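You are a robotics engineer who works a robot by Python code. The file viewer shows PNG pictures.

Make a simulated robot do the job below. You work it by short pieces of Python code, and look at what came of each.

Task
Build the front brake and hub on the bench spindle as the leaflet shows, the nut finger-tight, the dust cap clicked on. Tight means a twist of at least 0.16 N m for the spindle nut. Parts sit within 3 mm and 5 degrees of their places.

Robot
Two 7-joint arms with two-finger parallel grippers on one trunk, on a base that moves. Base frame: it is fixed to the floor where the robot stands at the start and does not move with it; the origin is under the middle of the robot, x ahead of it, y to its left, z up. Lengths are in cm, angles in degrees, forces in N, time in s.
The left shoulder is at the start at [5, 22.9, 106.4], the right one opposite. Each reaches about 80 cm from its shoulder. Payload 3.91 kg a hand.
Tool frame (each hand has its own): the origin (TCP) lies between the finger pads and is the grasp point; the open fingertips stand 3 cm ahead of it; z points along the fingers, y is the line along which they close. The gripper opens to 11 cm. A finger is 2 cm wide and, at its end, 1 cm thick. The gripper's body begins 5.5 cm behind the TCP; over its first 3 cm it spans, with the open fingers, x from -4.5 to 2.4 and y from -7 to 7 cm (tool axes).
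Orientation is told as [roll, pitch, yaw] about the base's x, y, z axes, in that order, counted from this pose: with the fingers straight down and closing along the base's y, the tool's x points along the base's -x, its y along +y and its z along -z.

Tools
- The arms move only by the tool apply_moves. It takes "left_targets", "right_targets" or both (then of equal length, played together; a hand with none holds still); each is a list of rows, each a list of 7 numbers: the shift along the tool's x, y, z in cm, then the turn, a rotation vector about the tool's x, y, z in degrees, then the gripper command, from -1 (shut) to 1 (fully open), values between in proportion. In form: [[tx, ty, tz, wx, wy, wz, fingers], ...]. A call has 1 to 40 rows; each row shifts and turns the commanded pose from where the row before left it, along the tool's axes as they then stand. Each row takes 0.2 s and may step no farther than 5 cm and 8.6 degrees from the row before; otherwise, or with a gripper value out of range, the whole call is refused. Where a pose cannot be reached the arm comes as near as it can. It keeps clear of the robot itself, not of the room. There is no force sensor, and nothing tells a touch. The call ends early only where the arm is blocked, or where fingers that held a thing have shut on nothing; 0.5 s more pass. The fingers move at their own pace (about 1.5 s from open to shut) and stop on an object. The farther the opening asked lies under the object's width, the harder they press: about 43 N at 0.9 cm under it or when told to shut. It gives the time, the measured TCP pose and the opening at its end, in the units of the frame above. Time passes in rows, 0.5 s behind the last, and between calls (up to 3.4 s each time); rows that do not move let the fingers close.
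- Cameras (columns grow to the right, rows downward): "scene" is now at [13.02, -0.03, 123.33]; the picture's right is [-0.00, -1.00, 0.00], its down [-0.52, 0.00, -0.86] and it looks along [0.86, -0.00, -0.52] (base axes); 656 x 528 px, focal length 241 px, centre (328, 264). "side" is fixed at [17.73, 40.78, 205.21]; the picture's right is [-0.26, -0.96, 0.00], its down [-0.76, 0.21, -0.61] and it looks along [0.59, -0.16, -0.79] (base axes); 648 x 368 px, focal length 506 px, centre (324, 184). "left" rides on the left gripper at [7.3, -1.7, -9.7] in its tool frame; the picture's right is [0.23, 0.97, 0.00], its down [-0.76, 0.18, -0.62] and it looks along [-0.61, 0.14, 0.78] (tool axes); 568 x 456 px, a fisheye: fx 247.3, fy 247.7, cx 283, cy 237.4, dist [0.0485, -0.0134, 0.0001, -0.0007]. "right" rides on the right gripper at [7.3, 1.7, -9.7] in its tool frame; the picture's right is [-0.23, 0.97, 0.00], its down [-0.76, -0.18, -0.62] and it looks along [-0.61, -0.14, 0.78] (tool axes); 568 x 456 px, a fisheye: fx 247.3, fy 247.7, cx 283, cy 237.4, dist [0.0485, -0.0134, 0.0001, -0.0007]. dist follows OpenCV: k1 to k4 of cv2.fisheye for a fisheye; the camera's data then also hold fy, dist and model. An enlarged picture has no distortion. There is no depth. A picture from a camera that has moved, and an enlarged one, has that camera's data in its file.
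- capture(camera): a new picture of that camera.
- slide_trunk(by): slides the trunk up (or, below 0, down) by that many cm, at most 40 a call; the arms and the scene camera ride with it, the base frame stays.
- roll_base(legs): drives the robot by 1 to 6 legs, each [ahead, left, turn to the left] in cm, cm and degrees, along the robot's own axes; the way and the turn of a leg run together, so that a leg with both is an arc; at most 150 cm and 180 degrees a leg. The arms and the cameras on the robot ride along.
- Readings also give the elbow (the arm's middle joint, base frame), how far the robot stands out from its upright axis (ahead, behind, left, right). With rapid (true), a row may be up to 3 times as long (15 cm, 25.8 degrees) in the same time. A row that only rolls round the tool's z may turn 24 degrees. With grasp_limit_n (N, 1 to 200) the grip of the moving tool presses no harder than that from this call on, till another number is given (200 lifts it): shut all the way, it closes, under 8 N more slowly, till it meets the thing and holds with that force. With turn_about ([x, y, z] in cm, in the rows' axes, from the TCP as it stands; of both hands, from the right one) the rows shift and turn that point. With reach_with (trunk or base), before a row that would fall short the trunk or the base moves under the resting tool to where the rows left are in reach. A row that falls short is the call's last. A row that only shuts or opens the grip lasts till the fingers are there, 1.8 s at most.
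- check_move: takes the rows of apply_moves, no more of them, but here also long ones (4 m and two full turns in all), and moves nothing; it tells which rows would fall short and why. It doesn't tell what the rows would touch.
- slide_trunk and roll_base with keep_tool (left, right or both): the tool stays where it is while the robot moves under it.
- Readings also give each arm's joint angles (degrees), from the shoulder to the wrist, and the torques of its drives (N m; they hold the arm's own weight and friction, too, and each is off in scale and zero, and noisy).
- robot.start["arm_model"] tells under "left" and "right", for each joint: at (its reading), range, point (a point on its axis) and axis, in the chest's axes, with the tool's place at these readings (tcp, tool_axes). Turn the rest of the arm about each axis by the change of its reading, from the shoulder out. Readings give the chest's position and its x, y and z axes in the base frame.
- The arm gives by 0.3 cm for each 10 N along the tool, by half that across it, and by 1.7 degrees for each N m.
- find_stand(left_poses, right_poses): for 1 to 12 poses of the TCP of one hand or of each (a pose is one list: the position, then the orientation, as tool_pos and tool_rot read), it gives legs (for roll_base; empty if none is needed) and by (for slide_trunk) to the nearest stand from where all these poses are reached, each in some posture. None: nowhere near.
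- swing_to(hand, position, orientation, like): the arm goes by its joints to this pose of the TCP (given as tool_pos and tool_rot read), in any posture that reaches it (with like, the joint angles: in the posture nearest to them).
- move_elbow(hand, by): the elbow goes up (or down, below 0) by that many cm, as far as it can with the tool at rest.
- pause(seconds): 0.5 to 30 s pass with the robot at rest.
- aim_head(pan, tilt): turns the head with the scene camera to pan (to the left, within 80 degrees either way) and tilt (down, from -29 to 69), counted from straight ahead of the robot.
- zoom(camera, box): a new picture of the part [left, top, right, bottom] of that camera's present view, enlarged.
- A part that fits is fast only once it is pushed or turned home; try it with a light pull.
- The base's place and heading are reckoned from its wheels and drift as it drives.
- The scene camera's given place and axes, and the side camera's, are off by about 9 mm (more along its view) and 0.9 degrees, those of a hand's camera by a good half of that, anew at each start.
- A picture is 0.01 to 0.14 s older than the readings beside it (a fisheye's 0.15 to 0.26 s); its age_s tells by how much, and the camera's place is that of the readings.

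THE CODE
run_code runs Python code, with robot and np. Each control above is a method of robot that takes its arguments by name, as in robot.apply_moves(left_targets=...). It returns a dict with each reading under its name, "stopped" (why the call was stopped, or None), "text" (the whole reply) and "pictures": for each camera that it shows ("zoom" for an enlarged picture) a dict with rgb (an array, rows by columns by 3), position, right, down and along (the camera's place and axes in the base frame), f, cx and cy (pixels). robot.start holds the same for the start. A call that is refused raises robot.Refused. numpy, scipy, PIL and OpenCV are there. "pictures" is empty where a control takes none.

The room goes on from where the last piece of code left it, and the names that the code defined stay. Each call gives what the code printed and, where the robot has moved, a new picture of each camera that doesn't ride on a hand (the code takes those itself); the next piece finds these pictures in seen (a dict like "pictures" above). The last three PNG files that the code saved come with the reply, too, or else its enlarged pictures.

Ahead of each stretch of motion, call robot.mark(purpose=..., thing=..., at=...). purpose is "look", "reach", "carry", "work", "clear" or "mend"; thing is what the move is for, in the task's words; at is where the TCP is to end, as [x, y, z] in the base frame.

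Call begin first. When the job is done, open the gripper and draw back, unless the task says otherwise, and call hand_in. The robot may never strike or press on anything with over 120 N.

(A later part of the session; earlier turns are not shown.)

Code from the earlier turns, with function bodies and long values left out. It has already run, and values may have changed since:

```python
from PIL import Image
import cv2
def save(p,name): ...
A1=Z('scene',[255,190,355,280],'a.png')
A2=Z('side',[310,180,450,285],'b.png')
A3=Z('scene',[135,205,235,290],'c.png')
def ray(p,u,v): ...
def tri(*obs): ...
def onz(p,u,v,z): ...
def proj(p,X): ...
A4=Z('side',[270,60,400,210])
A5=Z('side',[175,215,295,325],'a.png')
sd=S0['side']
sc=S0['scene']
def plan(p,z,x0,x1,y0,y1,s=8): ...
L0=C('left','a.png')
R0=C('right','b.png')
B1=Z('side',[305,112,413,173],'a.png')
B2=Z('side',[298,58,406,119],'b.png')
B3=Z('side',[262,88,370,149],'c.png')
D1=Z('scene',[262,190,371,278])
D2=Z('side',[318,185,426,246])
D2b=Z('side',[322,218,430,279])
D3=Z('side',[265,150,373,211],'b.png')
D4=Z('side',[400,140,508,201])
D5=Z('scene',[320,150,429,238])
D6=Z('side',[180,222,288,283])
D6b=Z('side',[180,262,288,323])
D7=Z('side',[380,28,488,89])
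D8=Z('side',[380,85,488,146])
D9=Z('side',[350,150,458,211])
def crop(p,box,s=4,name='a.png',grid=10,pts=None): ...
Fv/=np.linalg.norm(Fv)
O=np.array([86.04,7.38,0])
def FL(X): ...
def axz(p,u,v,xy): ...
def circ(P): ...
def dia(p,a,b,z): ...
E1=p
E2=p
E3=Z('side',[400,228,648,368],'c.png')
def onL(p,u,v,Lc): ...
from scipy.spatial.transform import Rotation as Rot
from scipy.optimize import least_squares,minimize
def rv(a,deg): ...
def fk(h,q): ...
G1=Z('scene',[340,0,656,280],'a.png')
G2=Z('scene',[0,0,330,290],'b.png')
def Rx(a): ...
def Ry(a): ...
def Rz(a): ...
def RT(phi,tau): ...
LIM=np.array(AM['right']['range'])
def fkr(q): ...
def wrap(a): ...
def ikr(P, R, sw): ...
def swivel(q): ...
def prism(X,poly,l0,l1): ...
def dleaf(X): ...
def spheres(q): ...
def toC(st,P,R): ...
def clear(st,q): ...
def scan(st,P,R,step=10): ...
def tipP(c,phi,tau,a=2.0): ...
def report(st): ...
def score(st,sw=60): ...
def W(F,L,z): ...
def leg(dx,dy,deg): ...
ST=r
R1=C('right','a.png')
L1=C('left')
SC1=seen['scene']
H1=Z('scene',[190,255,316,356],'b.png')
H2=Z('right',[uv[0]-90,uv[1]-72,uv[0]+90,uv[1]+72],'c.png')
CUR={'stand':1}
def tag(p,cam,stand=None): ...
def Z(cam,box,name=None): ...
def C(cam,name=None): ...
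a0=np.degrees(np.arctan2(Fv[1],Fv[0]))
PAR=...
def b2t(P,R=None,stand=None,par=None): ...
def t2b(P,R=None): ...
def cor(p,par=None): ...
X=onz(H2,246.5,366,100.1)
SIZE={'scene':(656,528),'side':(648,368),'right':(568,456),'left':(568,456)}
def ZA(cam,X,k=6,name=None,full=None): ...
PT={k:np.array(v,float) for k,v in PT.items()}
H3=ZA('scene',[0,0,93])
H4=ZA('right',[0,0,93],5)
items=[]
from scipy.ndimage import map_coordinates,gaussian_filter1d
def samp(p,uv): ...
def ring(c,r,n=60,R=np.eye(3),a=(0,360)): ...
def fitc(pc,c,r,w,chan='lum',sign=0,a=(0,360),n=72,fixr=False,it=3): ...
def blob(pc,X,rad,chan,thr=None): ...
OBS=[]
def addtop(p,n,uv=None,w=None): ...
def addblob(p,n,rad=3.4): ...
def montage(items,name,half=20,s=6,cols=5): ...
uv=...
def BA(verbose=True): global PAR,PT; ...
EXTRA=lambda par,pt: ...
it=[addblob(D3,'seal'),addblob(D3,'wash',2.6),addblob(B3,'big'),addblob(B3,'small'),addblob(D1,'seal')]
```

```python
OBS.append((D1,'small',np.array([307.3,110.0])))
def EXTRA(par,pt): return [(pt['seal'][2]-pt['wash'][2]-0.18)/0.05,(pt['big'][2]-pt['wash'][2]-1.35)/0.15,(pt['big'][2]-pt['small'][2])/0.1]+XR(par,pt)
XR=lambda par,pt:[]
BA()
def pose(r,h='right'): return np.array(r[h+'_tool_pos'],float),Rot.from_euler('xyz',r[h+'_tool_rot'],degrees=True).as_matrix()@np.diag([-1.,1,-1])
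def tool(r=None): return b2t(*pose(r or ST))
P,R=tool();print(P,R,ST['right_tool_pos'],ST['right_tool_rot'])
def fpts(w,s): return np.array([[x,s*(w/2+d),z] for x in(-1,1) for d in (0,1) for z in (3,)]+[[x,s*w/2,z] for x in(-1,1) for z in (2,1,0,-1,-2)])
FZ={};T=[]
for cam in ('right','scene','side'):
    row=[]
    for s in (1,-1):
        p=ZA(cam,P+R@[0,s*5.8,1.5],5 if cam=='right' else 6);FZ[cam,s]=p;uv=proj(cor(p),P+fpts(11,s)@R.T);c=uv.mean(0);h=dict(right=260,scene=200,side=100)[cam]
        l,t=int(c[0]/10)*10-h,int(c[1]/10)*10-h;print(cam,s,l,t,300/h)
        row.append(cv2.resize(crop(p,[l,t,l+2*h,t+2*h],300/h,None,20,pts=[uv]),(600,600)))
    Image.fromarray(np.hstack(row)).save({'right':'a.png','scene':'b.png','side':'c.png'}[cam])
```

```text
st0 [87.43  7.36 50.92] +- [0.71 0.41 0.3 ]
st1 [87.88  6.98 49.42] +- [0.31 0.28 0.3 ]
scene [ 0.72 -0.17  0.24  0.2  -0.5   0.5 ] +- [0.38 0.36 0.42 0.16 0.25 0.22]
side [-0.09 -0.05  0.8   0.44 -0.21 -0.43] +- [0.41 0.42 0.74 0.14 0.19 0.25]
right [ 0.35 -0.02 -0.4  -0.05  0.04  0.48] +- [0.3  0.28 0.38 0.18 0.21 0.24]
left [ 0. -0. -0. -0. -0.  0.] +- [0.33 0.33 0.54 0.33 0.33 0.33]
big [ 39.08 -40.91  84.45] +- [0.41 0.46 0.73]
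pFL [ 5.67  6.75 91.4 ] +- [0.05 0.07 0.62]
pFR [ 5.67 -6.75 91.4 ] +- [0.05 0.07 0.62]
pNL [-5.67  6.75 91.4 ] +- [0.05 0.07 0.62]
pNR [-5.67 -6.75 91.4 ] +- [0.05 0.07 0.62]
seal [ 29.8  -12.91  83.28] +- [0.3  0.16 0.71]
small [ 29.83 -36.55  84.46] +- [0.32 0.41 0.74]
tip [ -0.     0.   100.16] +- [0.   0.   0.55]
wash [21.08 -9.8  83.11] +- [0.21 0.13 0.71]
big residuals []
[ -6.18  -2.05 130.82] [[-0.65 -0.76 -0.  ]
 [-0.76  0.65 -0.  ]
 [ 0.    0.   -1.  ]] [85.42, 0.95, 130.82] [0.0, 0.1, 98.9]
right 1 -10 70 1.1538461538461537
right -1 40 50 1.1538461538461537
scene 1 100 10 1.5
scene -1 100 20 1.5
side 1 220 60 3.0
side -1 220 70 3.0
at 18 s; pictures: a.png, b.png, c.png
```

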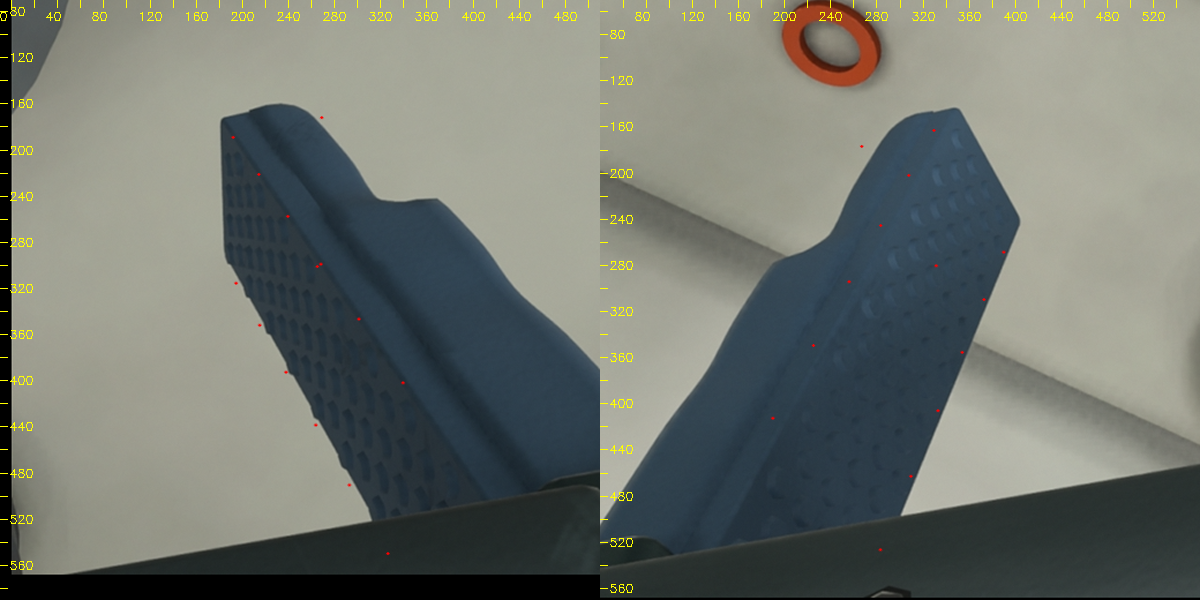

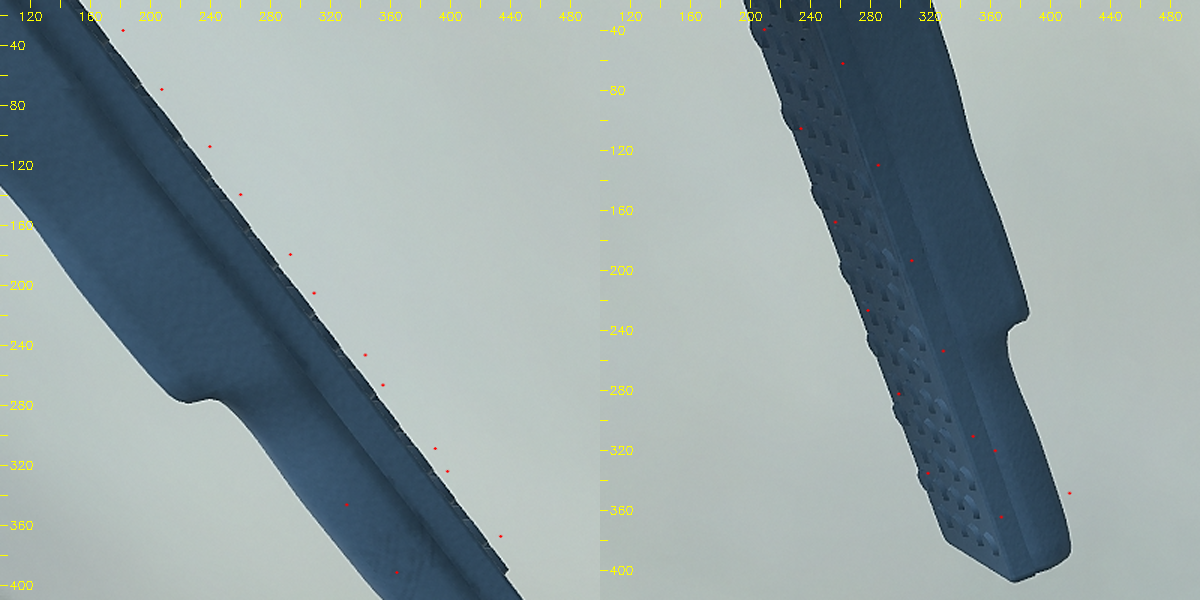

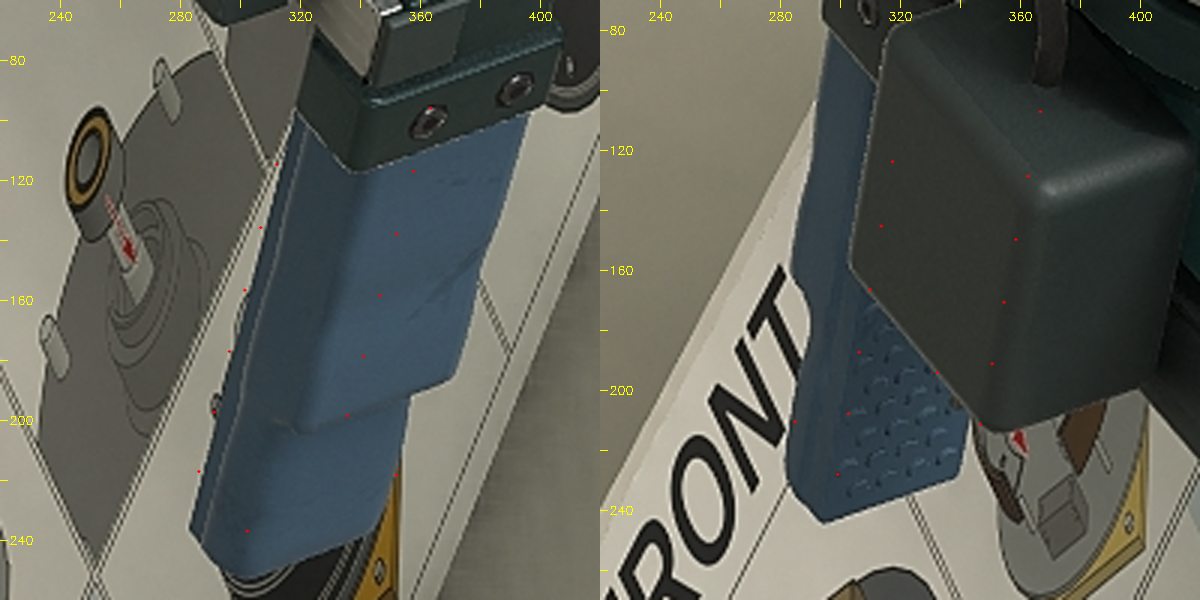

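```python
PAR['fing']=np.array([1.0,0.0,3.0])
FO=[(FZ['right',1],1,1,(181.5,172.3)),(FZ['right',1],-1,1,(185.4,294.5)),(FZ['right',-1],1,-1,(351.6,142.7)),(FZ['right',-1],-1,-1,(404.4,241.5)),
(FZ['scene',-1],1,-1,(376,408.7)),(FZ['scene',-1],-1,-1,(330.7,380)),(FZ['side',1],-1,1,(283,236.3)),(FZ['side',-1],-1,-1,(294.7,244.7)),(FZ['side',-1],1,-1,(339.3,229))]
FO=[o+(pose(ST),1,11.0) for o in FO]
def XR(par,pt):
    f=par['fing'];r=list((f-[1,0,3])/[.05,.06,.08])
    for p,sx,sy,uv,(Pb,Rb),stn,w in FO:
        P,R=b2t(Pb,Rb,stn,par);X=P+R@[sx*f[0],sy*(w/2+f[1]),f[2]];o,d=ray(cor(p,par),*uv);v=X-o;r+=list((v-d*(v@d))/0.04)
    return r
BA();print(np.round(np.array(XR(PAR,PT)),1))
B1c,B2c,B3c,D1c,D3c,E1c,E2c=[cor(p) for p in (B1,B2,B3,D1,D3,E1,E2)]
print(tri((D1c,278,161),(B1c,233,285)),tri((D1c,280,213),(B1c,232,335)))
for n,uv in dict(tip=(248,100),thr0=(248,105),thr1=(250,136.5),seatTop=(255.5,221),seat1=(256,231),collar=(259,283.5),plate=(260.5,304)).items(): print(n,axz(D1c,*uv,[0,0]))
print('wedge',tri((E1c,204,206),(E2c,232,461)))
for n,(s_,d_) in dict(TL=((325.5,165.5),(387.5,126)),TR=((383,153.7),(434.5,36))).items(): print(n,*tri((cor(sc),*s_),(cor(sd),*d_)))
def stand(r=None):
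    r=r or ST;P,R=b2t(r['chest position'],np.array(r['chest axes']).T);return (P[0],P[1],np.degrees(np.arctan2(R[1,0],R[0,0])),P[2])
print(stand())
```

```text
st0 [86.61  7.25 50.92] +- [0.44 0.16 0.23]
st1 [87.96  6.82 49.34] +- [0.07 0.07 0.18]
scene [ 0.82 -0.7  -0.3   0.27 -0.55  0.58] +- [0.17 0.13 0.21 0.13 0.18 0.16]
side [ 0.31  0.11  0.57  0.51 -0.2  -0.43] +- [0.26 0.35 0.51 0.12 0.14 0.19]
right [ 0.3   0.36 -1.01 -0.1  -0.04  0.51] +- [0.05 0.07 0.14 0.12 0.14 0.14]
left [-0.  0. -0.  0. -0.  0.] +- [0.33 0.33 0.54 0.33 0.33 0.33]
fing [0.96 0.02 3.03] +- [0.02 0.04 0.08]
big [ 38.74 -40.58  85.69] +- [0.3  0.34 0.39]
pFL [ 5.63  6.7  92.51] +- [0.04 0.05 0.28]
pFR [ 5.63 -6.7  92.51] +- [0.04 0.05 0.28]
pNL [-5.63  6.7  92.51] +- [0.04 0.05 0.28]
pNR [-5.63 -6.7  92.51] +- [0.04 0.05 0.28]
seal [ 29.54 -12.8   84.51] +- [0.22 0.12 0.37]
small [ 29.57 -36.24  85.69] +- [0.23 0.31 0.39]
tip [ -0.     0.   101.19] +- [0.   0.   0.22]
wash [20.9  -9.71 84.33] +- [0.16 0.1  0.37]
big residuals []
[-0.7  0.3  0.4  0.2  0.5  0.3 -0.6 -0.5 -0.4  0.3 -0.3  0.2  0.1  0.4  0.1  0.2 -0.3  0.1 -0.   0.1  0.1  0.5 -0.1  0.1  0.2  0.4 -0.3 -0.8 -0.2  0. ]
(array([ 18.05, -20.44,  88.14]), [0.05, 0.05]) (array([ 18.01, -20.39,  84.19]), [0.03, 0.03])
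tip [ -0.02  -0.02 101.2 ]
thr0 [ -0.01  -0.01 100.93]
thr1 [-0.   -0.   99.24]
seatTop [ 0.01  0.01 94.51]
seat1 [ 0.01  0.01 93.93]
collar [ 0.03  0.04 90.81]
plate [ 0.03  0.03 89.56]
wedge (array([  8.44, -26.03,  84.45]), [0.02, 0.02])
TL [  5.27 -17.51 110.53] [0.06, 0.06]
TR [  5.28 -59.92 110.46] [0.04, 0.04]
(np.float64(-41.52585234812552), np.float64(-23.713725910057217), np.float64(49.513654500814965), np.float64(126.24))
at 18 s; pictures: none, as the robot has not moved
```

```python
def shoe_model(c,ang,z0,Ro=11.2,Ri=7.1,H=4.0,hw=2.2,half=60):
    R=Rz(ang);c=np.array([c[0],c[1],z0]);a=(-half,half+1)
    return np.vstack([ring(c+[0,0,H],Ro,30,R,a),ring(c,Ro,30,R,a),ring(c+[0,0,hw],Ri,30,R,a)]+[ring(c+R@[6.7,s*5.63,hw],0.45,12) for s in(1,-1)])
zt=PT['wash'][2]-0.2
SHO={}
ims=[]
for n,pc,hs,outer,inner in (('s1',B1c,[(289,262),(364,118)],[(233,285),(330,257),(400,194),(420,135),(405,78),(367,36)],[(310,89),(335,120),(347,160),(330,207),(285,240),(221,258)]),
                  ('s2',B2c,[(234,135),(398,206)],[(162,99),(245,85),(330,97),(400,137),(440,187),(450,224)],[(188,162),(250,153),(320,168),(370,205),(382,248)])):
    H_=[fitc(pc,onz(pc,*uv,zt+2.2),0.45,0.15,'lum',1,a=(-100,40) if uv==(289,262) else (0,360),fixr=uv==(289,262)) for uv in hs]
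    print([(h[0],round(h[1],3)) for h in H_],np.linalg.norm(H_[0][0]-H_[1][0]))
    m=(H_[0][0]+H_[1][0])/2;d=H_[0][0]-H_[1][0];nrm=np.array([-d[1],d[0],0])/np.linalg.norm(d);co=circ([onz(pc,*uv,zt+4) for uv in outer])[0]
    if nrm[:2]@(m[:2]-co)<0:nrm=-nrm
    c=m-6.7*nrm;ang=np.degrees(np.arctan2(nrm[1],nrm[0]));SHO[n]=(c,ang);print(n,c,ang)
    print(' Ro',[round(np.linalg.norm((onz(pc,*uv,zt+4)-c)[:2]),2) for uv in outer],' Ri',[round(np.linalg.norm((onz(pc,*uv,zt+2.2)-c)[:2]),2) for uv in inner])
    ims.append(crop(pc,[140,20,480,350],2,None,0,[proj(pc,shoe_model(c,ang,zt))]))
Image.fromarray(np.hstack(ims)).save('a.png')
G3=Z('side',[370,0,648,158],'b.png')
```

```text
[(array([ 16.57, -24.53,  86.33]), 0.45), (array([ 16.8 , -35.76,  86.33]), np.float64(0.463))] 11.239887214901465
s1 [ 23.38 -30.    86.33] -178.80584878892606
 Ro [np.float64(10.98), np.float64(10.81), np.float64(10.82), np.float64(11.07), np.float64(11.17), np.float64(11.1)]  Ri [np.float64(7.27), np.float64(7.2), np.float64(7.32), np.float64(7.39), np.float64(7.34), np.float64(7.55)]
[(array([ 35.16, -54.95,  86.33]), np.float64(0.461)), (array([ 24.07, -53.13,  86.33]), np.float64(0.463))] 11.245148287117534
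s2 [ 30.7  -47.43  86.33] -99.30522609043807
 Ro [np.float64(11.12), np.float64(11.08), np.float64(11.03), np.float64(10.74), np.float64(10.87), np.float64(11.1)]  Ri [np.float64(7.34), np.float64(7.12), np.float64(7.05), np.float64(7.26), np.float64(7.38)]
at 18 s; pictures: a.png, b.png
```

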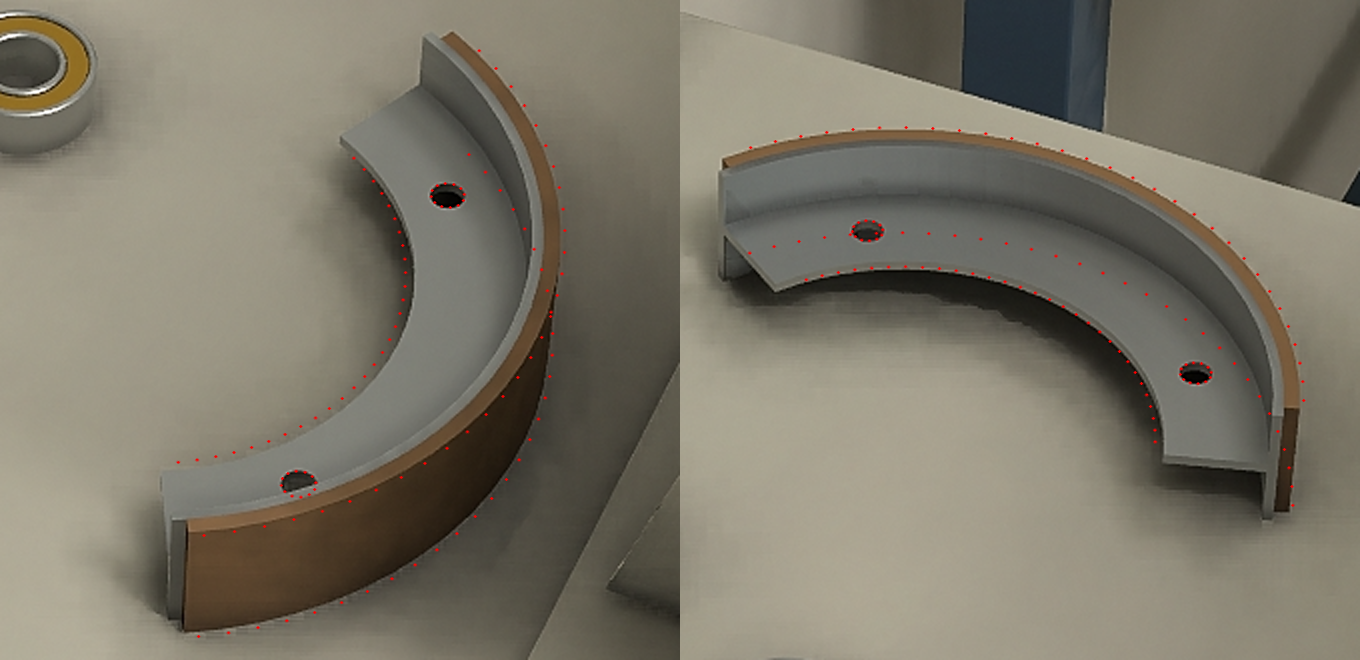

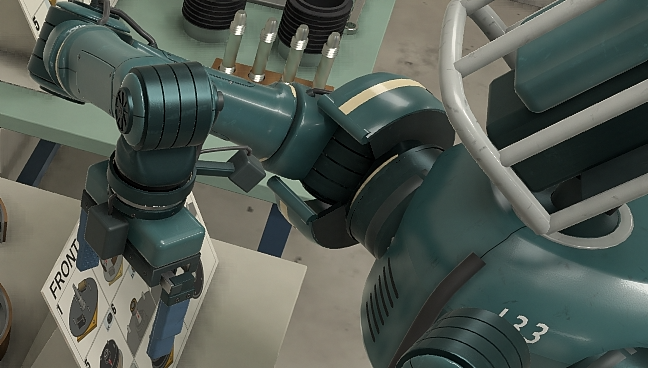

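```python
def dleaf(X): return np.minimum(prism(X,[(-11.0,84.3),(-10.2,84.1),(5.9,110.3),(5.1,110.8)],-60.2,-17.2),prism(X,[(-10,84.1),(8.6,84.1),(2.8,105.5)],-51.5,-25.8))
def traj(wps,v=3.6,w=7.5,blend=2.0,vend=None):
    # wps: list of (P,R,grip[,speed]); corners rounded by smoothing in time
    Ps=[np.array(wps[0][0],float)];Q=[Rot.from_matrix(wps[0][1]).as_quat()];G=[wps[0][2]];K=20
    for a,b in zip(wps[:-1],wps[1:]):
        d=np.array(b[0])-a[0];r=Rot.from_matrix(a[1].T@b[1]).as_rotvec();vv=b[3] if len(b)>3 else v
        n=max(2,int(np.ceil(K*max(np.linalg.norm(d)/vv,np.degrees(np.linalg.norm(r))/w))));t=np.arange(1,n+1)/n
        qs=(Rot.from_matrix(a[1])*Rot.from_rotvec(t[:,None]*r)).as_quat()
        for i in range(n):
            Ps.append(np.array(a[0])+t[i]*d);Q.append(qs[i]*np.sign(qs[i]@Q[-1]));G.append(a[2]+t[i]*(b[2]-a[2]))
    A=np.c_[Ps,Q,G];m=max(1,int(blend*K));A=np.vstack([np.repeat(A[:1],m,0),A,np.repeat(A[-1:],m,0)])
    A=np.stack([np.convolve(A[:,j],np.ones(m+1)/(m+1),'valid') for j in range(8)],1);n=int(np.ceil((len(A)-1)/K))
    A=np.stack([np.interp(np.linspace(0,len(A)-1,n+1),np.arange(len(A)),A[:,j]) for j in range(8)],1)
    return [(a[:3],Rot.from_quat(a[3:7]).as_matrix(),a[7]) for a in A]
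def gcmd(w): return float(np.clip(w/5.5-1,-1,1))
def rows(T): return [[float(x) for x in np.r_[a[1].T@(b[0]-a[0]),np.degrees(Rot.from_matrix(a[1].T@b[1]).as_rotvec())]]+[gcmd(b[2])] for a,b in zip(T[:-1],T[1:])]
def jac(q):
    P,R,pts,axs=fk('right',q);return np.vstack([np.cross(axs,P-pts).T/100,axs.T])
def simq(T,q,st,Wt=np.ones(7)):
    out=[];q=np.array(q,float)
    for P,R,_ in T:
        Pc,Rc=toC(st,P,R)
        for k in range(12):
            p,r,*_=fkr(q);e=np.r_[(Pc-p)/100,Rot.from_matrix(Rc@r.T).as_rotvec()];J=jac(q);fr=Wt.copy()
            for m in range(3):
                Jw=J*fr;dq=np.degrees(fr*(Jw.T@np.linalg.solve(Jw@Jw.T+1e-5*np.eye(6),e)))*0.6
                bad=((q+dq>LIM[:,1])&(dq>0))|((q+dq<LIM[:,0])&(dq<0))
                if not bad.any():break
                fr[bad]=0
            q=q+dq
        out.append((q.copy(),np.linalg.norm(e[:3])*100+np.degrees(np.linalg.norm(e[3:]))))
    return out
GR={'w':11.0};LOG=[]
def qnow(): return np.array(ST['right_joint angles'])
def plan_(wps,show=True,every=3,**kw):
    P,R=tool();T=traj([(P,R,GR['w'])]+wps,**kw)
    if show:
        st=stand();S=simq(T,qnow(),st)
        for i in sorted(set(list(range(0,len(T),every))+[len(T)-1])): print(i,T[i][0],np.round(S[i][0]),'sw %.0f clear %.1f err %.1f'%(swivel(S[i][0]),clear(st,S[i][0]),S[i][1]))
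        print('rows',len(T)-1,'min clear %.1f'%min(clear(st,s[0]) for s in S),robot.check_move(right_targets=rows(T)[:40])['text'])
    return T
def state():
    P,R=tool();q=qnow();print('t',ST['time'],'stop',ST['stopped'],'| P',P,'phi %.1f tau %.1f roll %.1f'%(np.degrees(np.arctan2(R[0,1],-R[1,1])),np.degrees(np.arctan2(R[2,0],-R[2,2])),np.degrees(np.arcsin(R[2,1]))),'grip',ST['right_grip_width'],'\n   q',q,'sw %.0f clear %.1f chest z %.1f'%(swivel(q),clear(stand(),q),stand()[3]),'tq',ST['right_joint torques'])
def mark(purpose,thing,P): robot.mark(purpose=purpose,thing=thing,at=[float(x) for x in t2b(P)])
def run(T,**kw):
    global ST
    rw=rows(T);q0=qnow();st=stand()
    for i in range(0,len(rw),40):
        ST=robot.apply_moves(right_targets=rw[i:i+40],**kw)
        if ST['stopped']: print(ST['text']);break
    GR['w']=T[-1][2];LOG.append((T,q0,st,ST));state();return ST
c2,a2=SHO['s2'];g2=c2+Rz(a2)@[9.15,0,0];g2[2]=zt+2.0
Pg,Rg=tipP(g2,a2+270,-12,1.8);print(Pg,Rg)
for sw in (30,45,60,75,90,105):
    print(sw,[[round(clear(stand(),q),1) for q in ikr(*toC(stand(),Pg+[0,0,dz],Rg),sw) if q[5]>0] for dz in (0,6,12,20)])
T=plan_([(Pg+[0,0,22],Rg,7),(Pg,Rg,7)])
```

```text
[ 28.85 -56.4   87.89] [[-0.97  0.16  0.21]
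 [ 0.16  0.99 -0.03]
 [-0.21  0.   -0.98]]
30 [[np.float64(6.2)], [np.float64(9.7)], [np.float64(9.9)], [np.float64(11.4)]]
45 [[np.float64(4.4)], [np.float64(8.1)], [np.float64(9.9)], [np.float64(11.4)]]
60 [[], [np.float64(6.1)], [np.float64(9.9)], [np.float64(11.4)]]
75 [[np.float64(-0.4)], [np.float64(3.7)], [np.float64(7.7)], [np.float64(11.4)]]
90 [[np.float64(-3.1)], [np.float64(0.7), np.float64(0.7)], [np.float64(4.8)], [np.float64(10.3)]]
105 [[np.float64(-5.3), np.float64(-5.3)], [np.float64(-2.2), np.float64(-2.2)], [np.float64(1.7), np.float64(1.7)], [np.float64(6.8), np.float64(6.8)]]
0 [ -6.11  -1.9  130.82] [ 111.   33.  -72.   98.  -67.  115. -107.] sw 97 clear 16.7 err 0.0
3 [ -2.6   -7.37 128.72] [ 109.   45.  -72.  108.  -67.  115. -104.] sw 99 clear 15.0 err 0.0
6 [  2.76 -15.73 125.51] [ 107.   65.  -72.  119.  -69.  115. -107.] sw 103 clear 12.8 err 0.0
9 [  8.12 -24.08 122.31] [ 104.   85.  -73.  122.  -76.  114. -116.] sw 106 clear 10.5 err 0.0
12 [ 13.47 -32.43 119.1 ] [ 102.  101.  -76.  119.  -86.  110. -129.] sw 106 clear 9.4 err 0.0
15 [ 18.83 -40.78 115.89] [ 100.  111.  -81.  110.  -94.  103. -140.] sw 104 clear 10.5 err 0.0
18 [ 24.18 -49.13 112.69] [  99.  114.  -85.   95.  -99.   94. -149.] sw 101 clear 10.6 err 0.0
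21 [ 28.66 -56.1  108.3 ] [  99.  112.  -93.   77.  -99.   84. -156.] sw 96 clear 9.2 err 0.0
24 [ 28.85 -56.4   98.17] [ 100.  110. -113.   73.  -94.   65. -155.] sw 81 clear 5.5 err 0.0
27 [ 28.85 -56.4   88.75] [ 104.  101. -140.   64.  -80.   45. -158.] sw 59 clear 3.0 err 0.0
28 [ 28.85 -56.4   87.89] [ 105.   99. -144.   63.  -77.   42. -159.] sw 55 clear 3.0 err 0.0
rows 28 min clear 3.0 every row is in reach
at 18 s; pictures: scene, side
```

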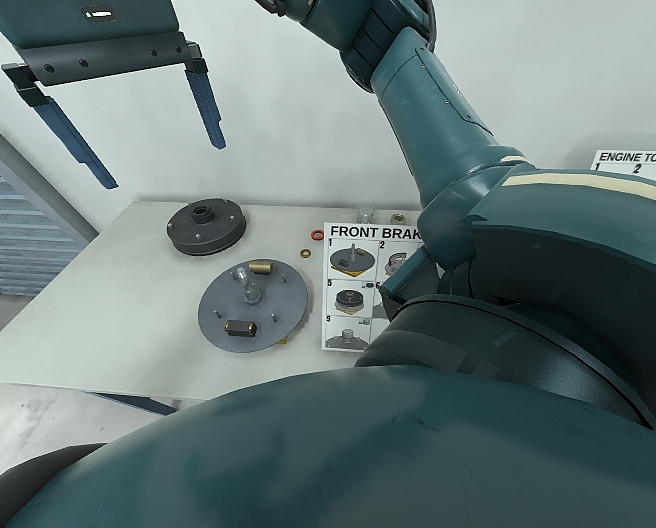

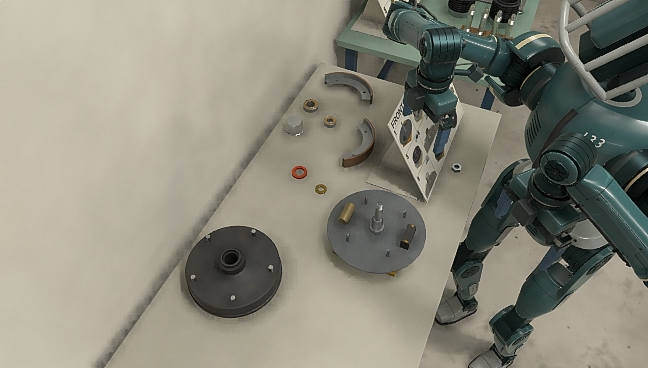

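```python
Pp,Rp=tipP([0,-9.15,91.55],180,-12,1.8)
T2=traj([(Pg,Rg,7),(Pg+[0,0,9],Rg,7),(np.array([26,-9,99]),Rp,7),(Pp+[0,0,5],Rp,7),(Pp,Rp,7)]);st=stand();S=simq(T2,simq(T,qnow(),st)[-1][0],st)
for i in range(0,len(T2),3): print(T2[i][0],np.round(S[i][0]),'sw %.0f clear %.1f err %.1f'%(swivel(S[i][0]),clear(st,S[i][0]),S[i][1]))
if max(s[1] for s in S)<0.5:
    mark('reach','brake shoe',Pg)
    run(plan_([(Pg+[0,0,21],Rg,7)],show=False))
    RH=C('right','a.png')
```

```text
[ 28.85 -56.4   87.89] [ 105.   99. -144.   63.  -77.   42. -159.] sw 55 clear 3.0 err 0.0
[ 28.84 -56.21  94.71] [ 101.  108. -121.   71.  -92.   58. -155.] sw 75 clear 4.3 err 0.0
[ 28.33 -47.85  97.27] [  99.  105. -115.   84.  -98.   64. -141.] sw 79 clear 5.7 err 0.0
[ 27.7  -37.32  97.74] [  99.   96. -116.   91. -101.   66. -126.] sw 78 clear 7.2 err 0.0
[ 27.07 -26.79  98.21] [  98.   82. -117.   91. -100.   66. -114.] sw 76 clear 8.6 err 0.0
[ 26.44 -16.25  98.68] [  96.   65. -115.   84.  -97.   67. -107.] sw 73 clear 7.9 err 0.0
[22.7  -9.03 98.91] [  96.   55. -115.   84.  -97.   68.  -99.] sw 73 clear 8.7 err 0.0
[12.15 -9.08 98.64] [  97.   57. -116.  106. -104.   72.  -78.] sw 74 clear 3.2 err 0.0
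[ 1.78 -9.14 98.17] [  96.   52. -117.  122. -109.   76.  -57.] sw 75 clear 2.1 err 0.0
[-0.37 -9.15 93.31] [  89.   48. -119.  121. -117.   72.  -50.] sw 74 clear 1.4 err 0.0
t 22.5 stop None | P [ 28.77 -56.49 108.78] phi 170.7 tau -12.0 roll 0.2 grip 6.9 
   q [ 101.5  111.9  -93.3   76.4 -100.3   85.  -156.9] sw 98 clear 9.0 chest z 126.3 tq [1.44, -2.74, 7.11, 0.22, -0.36, -0.31, 0.06]
at 23 s; pictures: scene, side, a.png
```

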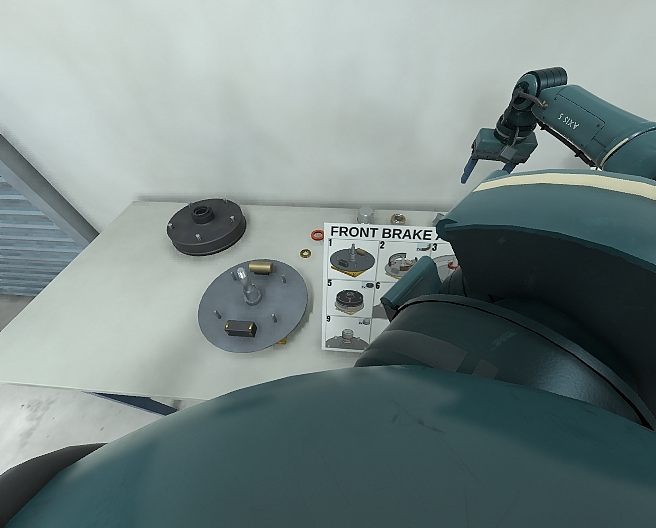

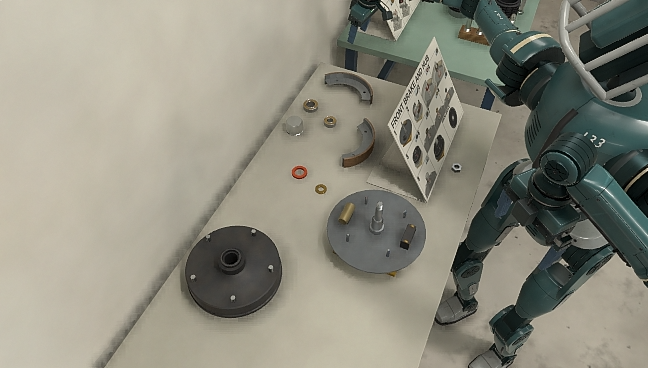

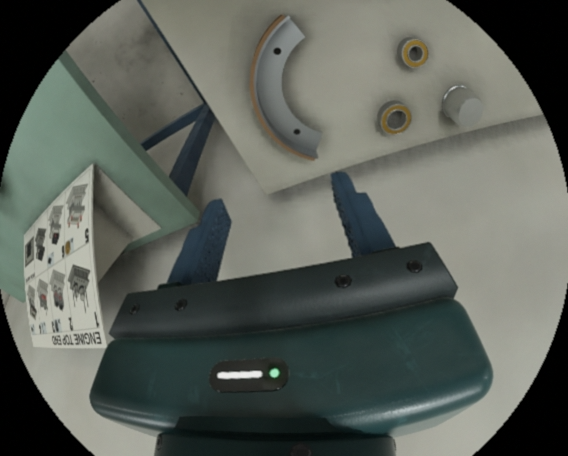

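```python
PT['h2a']=np.array([35.16,-54.95,86.33]);PT['h2b']=np.array([24.07,-53.13,86.33]);PT['h1b']=np.array([16.8,-35.76,86.33]);PT['h1a']=np.array([16.57,-24.53,86.33])
def darkest(pc,X,rad=1.2):
    g=np.linspace(-rad,rad,49);P=np.array([[a,b,0] for a in g for b in g])+X;v=samp(pc,proj(pc,P)).mean(-1).reshape(49,49);v=np.nan_to_num(v,nan=np.nanmean(v))
    s=0.28/(g[1]-g[0]);d=cv2.GaussianBlur(v,(0,0),s)-cv2.GaussianBlur(v,(0,0),2*s);return P[d.argmin()]
def hole(p,X,rad=1.2):
    pc=cor(p);c,r,e,E=fitc(pc,darkest(pc,X,rad),0.46,0.2,'lum',1);return proj(pc,c)[0],c,r,E
def addhole(p,n):
    uv,c,r,E=hole(p,PT[n]);OBS.append((p,n,uv));print(n,c,r);return p,np.vstack([uv,E[::4]]),n
it=[addhole(B2,'h2a'),addhole(B2,'h2b')]
for n in('h2a','h2b'): it.append(addhole(ZA('right',PT[n],4,full=RH),n))
for n in('big','small'): it.append(addblob(ZA('right',PT[n],3,full=RH),n))
montage(it,'a.png',60,2,6)
BA()
```

```text
h2a [ 35.16 -54.96  86.33] 0.46275950609959576
h2b [ 24.07 -53.14  86.33] 0.4626261400009661
h2a [ 35.28 -55.33  86.33] 0.45959902619920406
h2b [ 24.19 -53.52  86.33] 0.4576916034658295
st0 [86.65  7.16 50.88] +- [0.23 0.11 0.21]
st1 [87.98  6.8  49.34] +- [0.05 0.07 0.1 ]
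scene [ 0.8  -0.71 -0.36  0.22 -0.46  0.6 ] +- [0.14 0.12 0.13 0.1  0.15 0.14]
side [ 0.28  0.19  0.47  0.55 -0.16 -0.43] +- [0.22 0.27 0.25 0.09 0.11 0.17]
right [ 0.32  0.37 -1.03 -0.07 -0.11  0.57] +- [0.04 0.06 0.11 0.12 0.1  0.06]
left [ 0.  0.  0. -0. -0. -0.] +- [0.33 0.33 0.54 0.33 0.33 0.33]
fing [0.96 0.03 3.03] +- [0.02 0.03 0.08]
big [ 38.87 -40.77  85.5 ] +- [0.08 0.07 0.15]
h2a [ 35.36 -55.32  86.04] +- [0.1  0.09 0.19]
h2b [ 24.2  -53.48  86.05] +- [0.08 0.08 0.18]
pFL [ 5.64  6.71 92.45] +- [0.02 0.02 0.13]
pFR [ 5.64 -6.72 92.45] +- [0.02 0.02 0.14]
pNL [-5.64  6.71 92.45] +- [0.02 0.02 0.13]
pNR [-5.64 -6.71 92.45] +- [0.02 0.02 0.14]
seal [ 29.61 -12.87  84.37] +- [0.08 0.06 0.16]
small [ 29.67 -36.42  85.51] +- [0.07 0.06 0.14]
tip [  0.     0.   101.13] +- [0.   0.   0.11]
wash [20.95 -9.77 84.2 ] +- [0.06 0.05 0.16]
big residuals []
at 23 s; pictures: a.png
```

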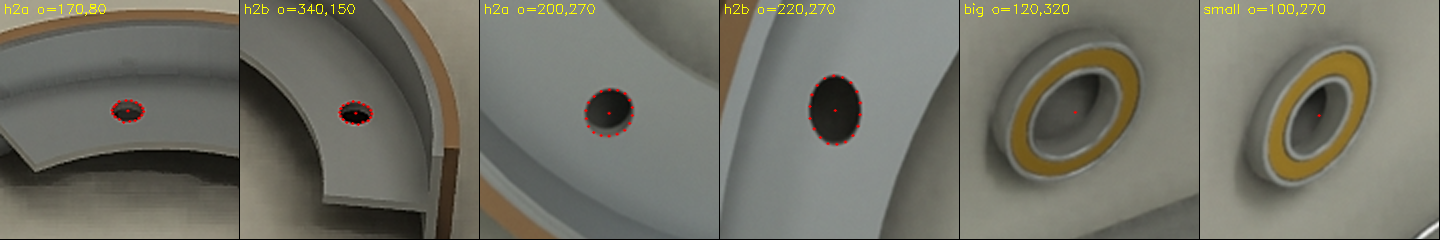

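```python
zt=83.95
def shoe_from(ha,hb,towards):
    m=(ha+hb)/2;d=ha-hb;n=np.array([-d[1],d[0],0]);n/=np.linalg.norm(n)
    if n[:2]@np.array(towards)<0:n=-n
    return m-6.71*n,np.degrees(np.arctan2(n[1],n[0]))
c2,a2=shoe_from(PT['h2a'],PT['h2b'],[0,-1]);g2=c2+Rz(a2)@[9.15,0,0];g2[2]=zt+2.0
Pg,Rg=tipP(g2,a2+270,-12,1.8);print(Pg,a2)
run(plan_([(Pg+[0,0,6],Rg,7)],every=10))
RH=C('right','a.png');st=stand();E=Rz(st[2])@fkr(qnow())[2]+[st[0],st[1],st[3]];print(E,b2t(ST['right_elbow']))
p=Z('side',[330,0,510,102],'b.png')
```

```text
[ 29.01 -56.75  87.71] -99.36053353956981
0 [ 28.78 -56.46 108.78] [ 101.  112.  -93.   76. -100.   85. -157.] sw 98 clear 9.0 err 0.0
7 [ 29.01 -56.75  93.71] [ 104.  107. -126.   69.  -91.   57. -157.] sw 74 clear 3.8 err 0.0
rows 7 min clear 3.8 every row is in reach
t 24.4 stop None | P [ 28.92 -56.69  93.8 ] phi 170.7 tau -12.1 roll -0.3 grip 6.9 
   q [ 103.5  107.4 -124.7   69.3  -91.3   57.  -156.3] sw 74 clear 3.7 chest z 126.2 tq [1.54, -3.05, 6.44, -0.98, -0.36, -0.1, 0.11]
[ -2.79 -59.79 123.31] [ -2.65 -59.89 123.32]
at 24 s; pictures: scene, side, a.png, b.png
```

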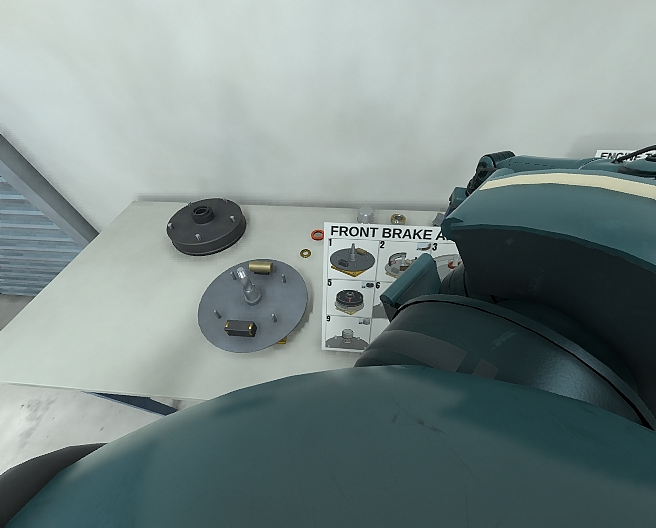

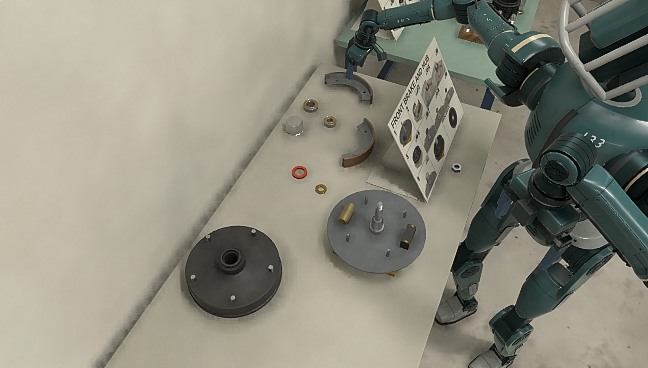

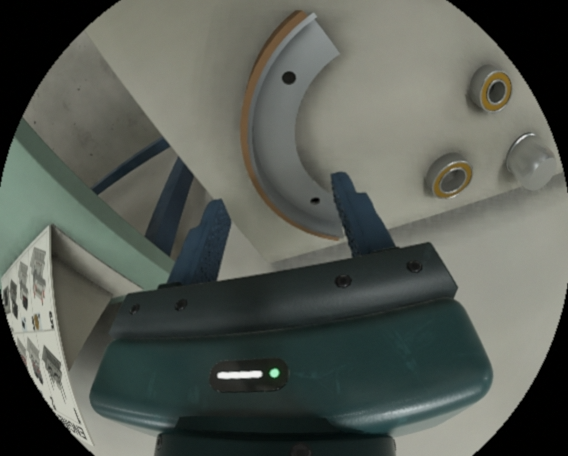

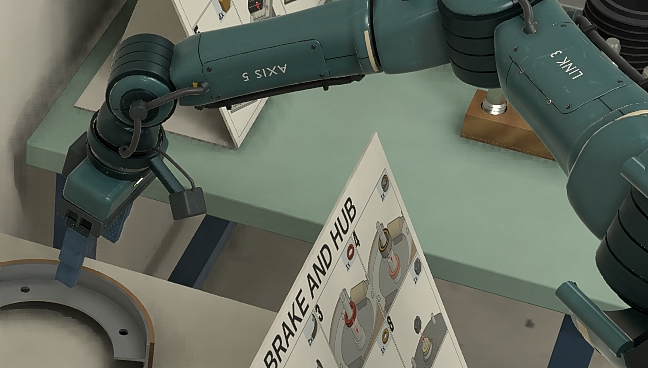

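```python
for n in('h2a','h2b'): addhole(ZA('right',PT[n],4,full=RH),n)
BA(False);print({k:PT[k] for k in('h2a','h2b','wash','tip')},PAR['right'],PAR['fing'])
c2,a2=shoe_from(PT['h2a'],PT['h2b'],[0,-1]);g2=c2+Rz(a2)@[9.15,0,0];g2[2]=zt+2.0
Pg,Rg=tipP(g2,a2+270,-12,1.8)
def shut(T,w=0): return T+[(T[-1][0],T[-1][1],w)]
T=shut(plan_([(Pg,Rg,5.5,2.0)],every=10))
run(T)
RH=C('right','a.png')
def inhand(guess,rad=1.0,full=None):
    # holes seen by the hand camera, at known spacing, in the tool frame
    P,R=tool();out=[]
    for X in guess:
        p=ZA('right',X,4,full=full);uv,c,r,E=hole(p,X,rad);out.append((p,uv,c,r,E))
    return out
o=inhand([PT['h2a'],PT['h2b']],full=RH);P,R=tool()
for x in o: print(x[2],x[3],R.T@(x[2]-P))
HT=[R.T@(x[2]-P) for x in o]
```

```text
h2a [ 35.25 -55.26  86.04] 0.4636447275184084
h2b [ 24.15 -53.44  86.05] 0.4680621091085201
{'h2a': array([ 35.36, -55.33,  85.92]), 'h2b': array([ 24.19, -53.5 ,  85.93]), 'wash': array([20.96, -9.77, 84.11]), 'tip': array([  0.  ,   0.  , 101.09])} [ 0.29  0.39 -1.    0.01 -0.03  0.55] [0.96 0.02 3.04]
0 [ 28.91 -56.72  93.8 ] [ 103.  107. -125.   69.  -91.   57. -156.] sw 74 clear 3.8 err 0.0
6 [ 29.01 -56.76  87.71] [ 106.   98. -147.   61.  -74.   42. -161.] sw 54 clear 3.1 err 0.0
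rows 6 min clear 2.8 every row is in reach
t 26.7 stop None | P [ 28.96 -56.96  87.59] phi 170.5 tau -11.9 roll 0.1 grip 3.86 
   q [ 100.    96.9 -144.6   60.7  -69.9   40.  -162.2] sw 50 clear 3.6 chest z 126.2 tq [3.26, -2.74, 4.93, -2.01, -0.17, -0.2, 0.02]
[ 35.11 -55.56  85.92] 0.40391906657506643 [-5.36  2.38  2.84]
[ 24.21 -53.51  85.93] 0.47486133742862774 [5.48 2.62 0.54]
at 27 s; pictures: scene, side, a.png
```

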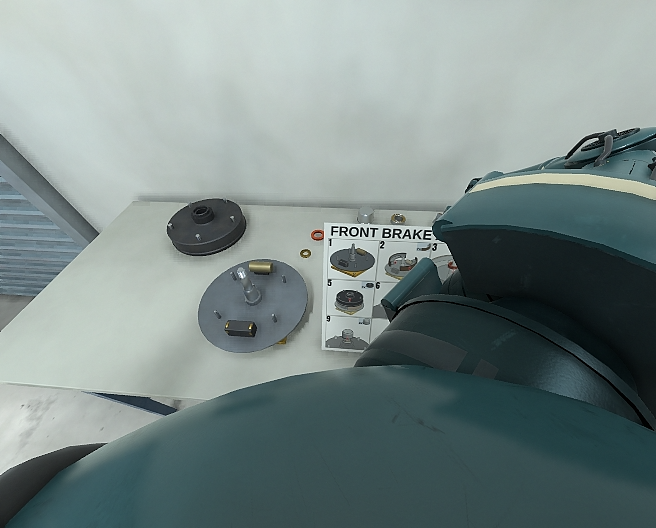

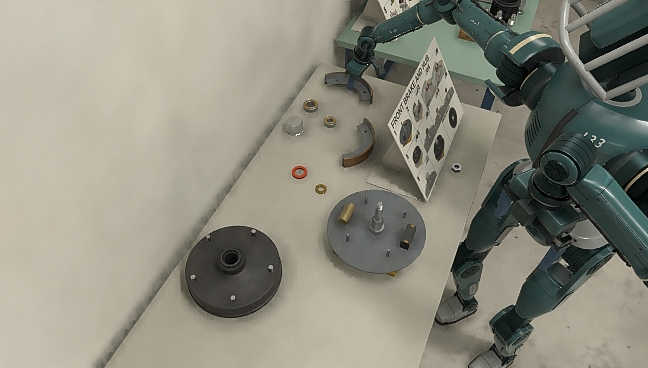

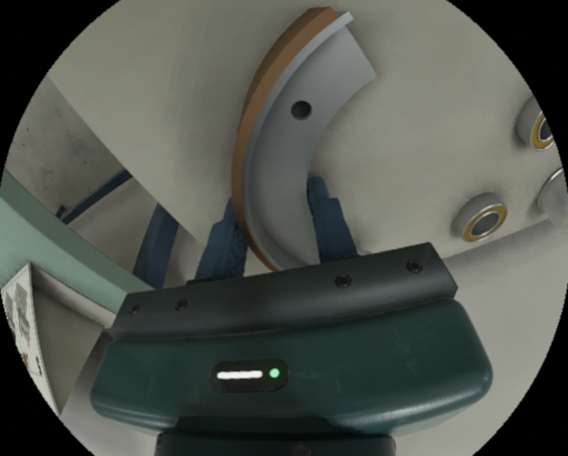

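```python
P,R=tool();Rs=Rz(a2);cs=c2.copy()   # shoe frame: origin at arc centre on web top
Hs=(Rs.T@(P-cs),Rs.T@R)
def shoe_tool(c,ang,Hs): return np.array(c,float)+Rz(ang)@Hs[0],Rz(ang)@Hs[1]
zweb=89.45+2.1
Pp,Rp=shoe_tool([0,0,zweb],-90,Hs);print(Pp)
mark('carry','brake shoe',Pp)
T=plan_([(P+[0,0,9],R,0,3),(np.array([25,-8,99.3]),Rp,0),(np.array([Pp[0],Pp[1]+0.1,99.0]),Rp,0),(Pp+[0,0,2.2],Rp,0,1.5)],every=5)
run(T)
RH=C('right','a.png');ZA('scene',[0,-7,93],5,'b.png');ZA('side',[0,-7,93],6,'c.png');
```

```text
[-0.39 -9.35 93.22]
0 [ 28.96 -56.96  87.59] [ 100.   97. -144.   61.  -71.   40. -162.] sw 50 clear 3.5 err 0.0
5 [ 28.71 -53.85  96.74] [  96.  108. -114.   76.  -93.   61. -151.] sw 76 clear 5.5 err 0.0
10 [ 27.31 -36.5   97.72] [  95.   95. -113.   92. -101.   65. -124.] sw 78 clear 7.3 err 0.0
15 [ 25.9  -19.13  98.68] [  95.   71. -112.   88. -100.   68. -107.] sw 76 clear 7.4 err 0.0
20 [18.75 -8.31 99.23] [  94.   56. -111.   92. -101.   71.  -91.] sw 76 clear 7.6 err 0.0
25 [ 1.61 -9.16 98.92] [  94.   53. -113.  123. -109.   78.  -57.] sw 78 clear 2.1 err 0.0
29 [-0.39 -9.35 95.42] [  89.   50. -115.  123. -115.   76.  -52.] sw 77 clear 1.9 err 0.0
rows 29 min clear 1.9 every row is in reach
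t 32.8 stop None | P [-0.21 -9.06 95.48] phi 179.7 tau -11.8 roll 0.4 grip 3.86 
   q [  85.7   51.  -110.4  122.5 -115.8   78.3  -53.2] sw 80 clear 2.0 chest z 126.2 tq [11.0, 0.0, 7.05, 0.5, -0.63, 0.1, 0.07]
at 33 s; pictures: scene, side, a.png, b.png, c.png
```

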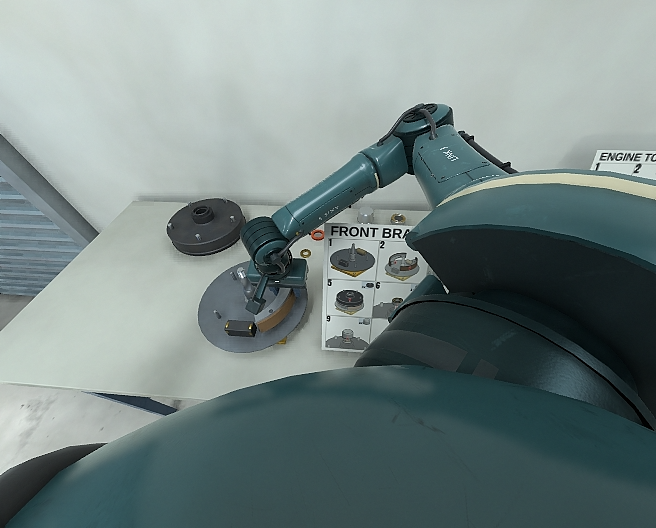

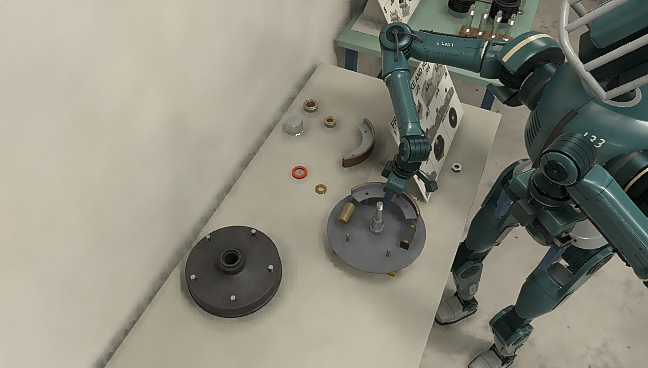

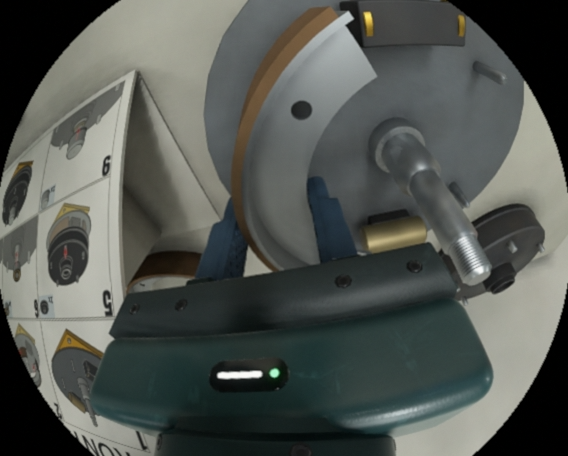

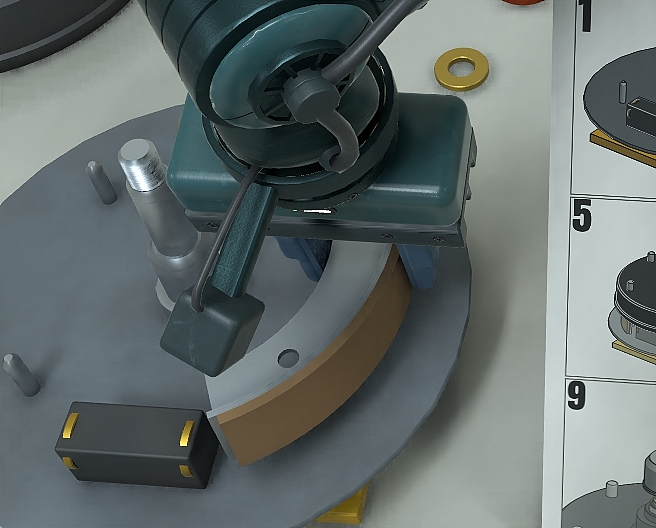

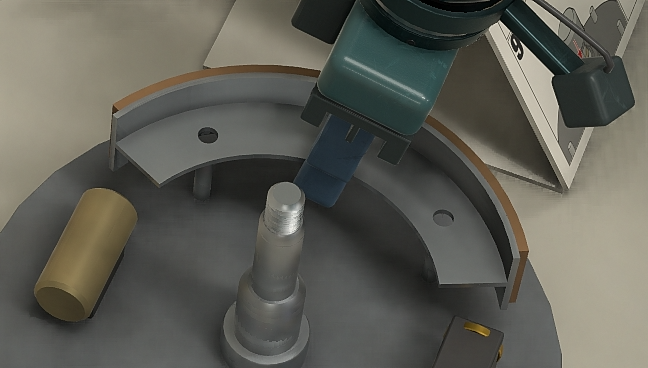

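```python
def shoe_now(Hs):
    P,R=tool();Rs=R@Hs[1].T;c=P-Rs@Hs[0];return c,Rs,[c+Rs@[6.71,s*5.64,0] for s in (1,-1)]
c,Rs,hs=shoe_now(Hs);print('pred',hs)
ps=ZA('side',[0,-7,93]);pn=ZA('scene',[-2,-3,94]);ph=ZA('right',hs[1],4,full=RH)
def hole2(p,X,uv=None,sign=0):
    pc=cor(p);X=X if uv is None else onz(pc,*uv,X[2]);c,r,e,E=fitc(pc,X,0.46,0.25,'lum',sign);return proj(pc,c)[0],c,r,E
a=hole2(ps,hs[0],(208,135));b=hole2(ps,hs[1],(443,218));d=hole2(pn,hs[1]);e=hole2(ph,hs[1])
for x in(a,b,d,e):print(x[1],round(x[2],3))
print(tri((cor(ps),*b[0]),(cor(pn),*d[0]),(cor(ph),*e[0])))
it=[(p,np.vstack([x[0],x[3][::4]]),'') for p,x in((ps,a),(ps,b),(pn,d),(ph,e))]
for n in('tip',):
    for p in (pn,ZA('right',PT[n],4,full=RH)):
        pc=cor(p);cc,r,_,E=fitc(pc,PT[n],0.59,0.2,'lum',-1);print(p['cam'],cc,r);it.append((p,np.vstack([proj(pc,cc),E[::4]]),n))
montage(it,'a.png',60,2,6)
```

```text
pred [array([ 5.82, -6.42, 93.82]), array([-5.46, -6.39, 93.84])]
[ 5.66 -6.82 93.82] 0.466
[-5.65 -6.81 93.84] 0.469
[-5.55 -6.53 93.84] 0.471
[-5.39 -6.56 93.84] 0.428
(array([-5.64, -6.59, 94.14]), [0.04, 0.07, 0.11])
scene [  0.02   0.01 101.09] 0.59587714068404
right [  0.08   0.12 101.09] 0.6506774778154498
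at 33 s; pictures: a.png
```

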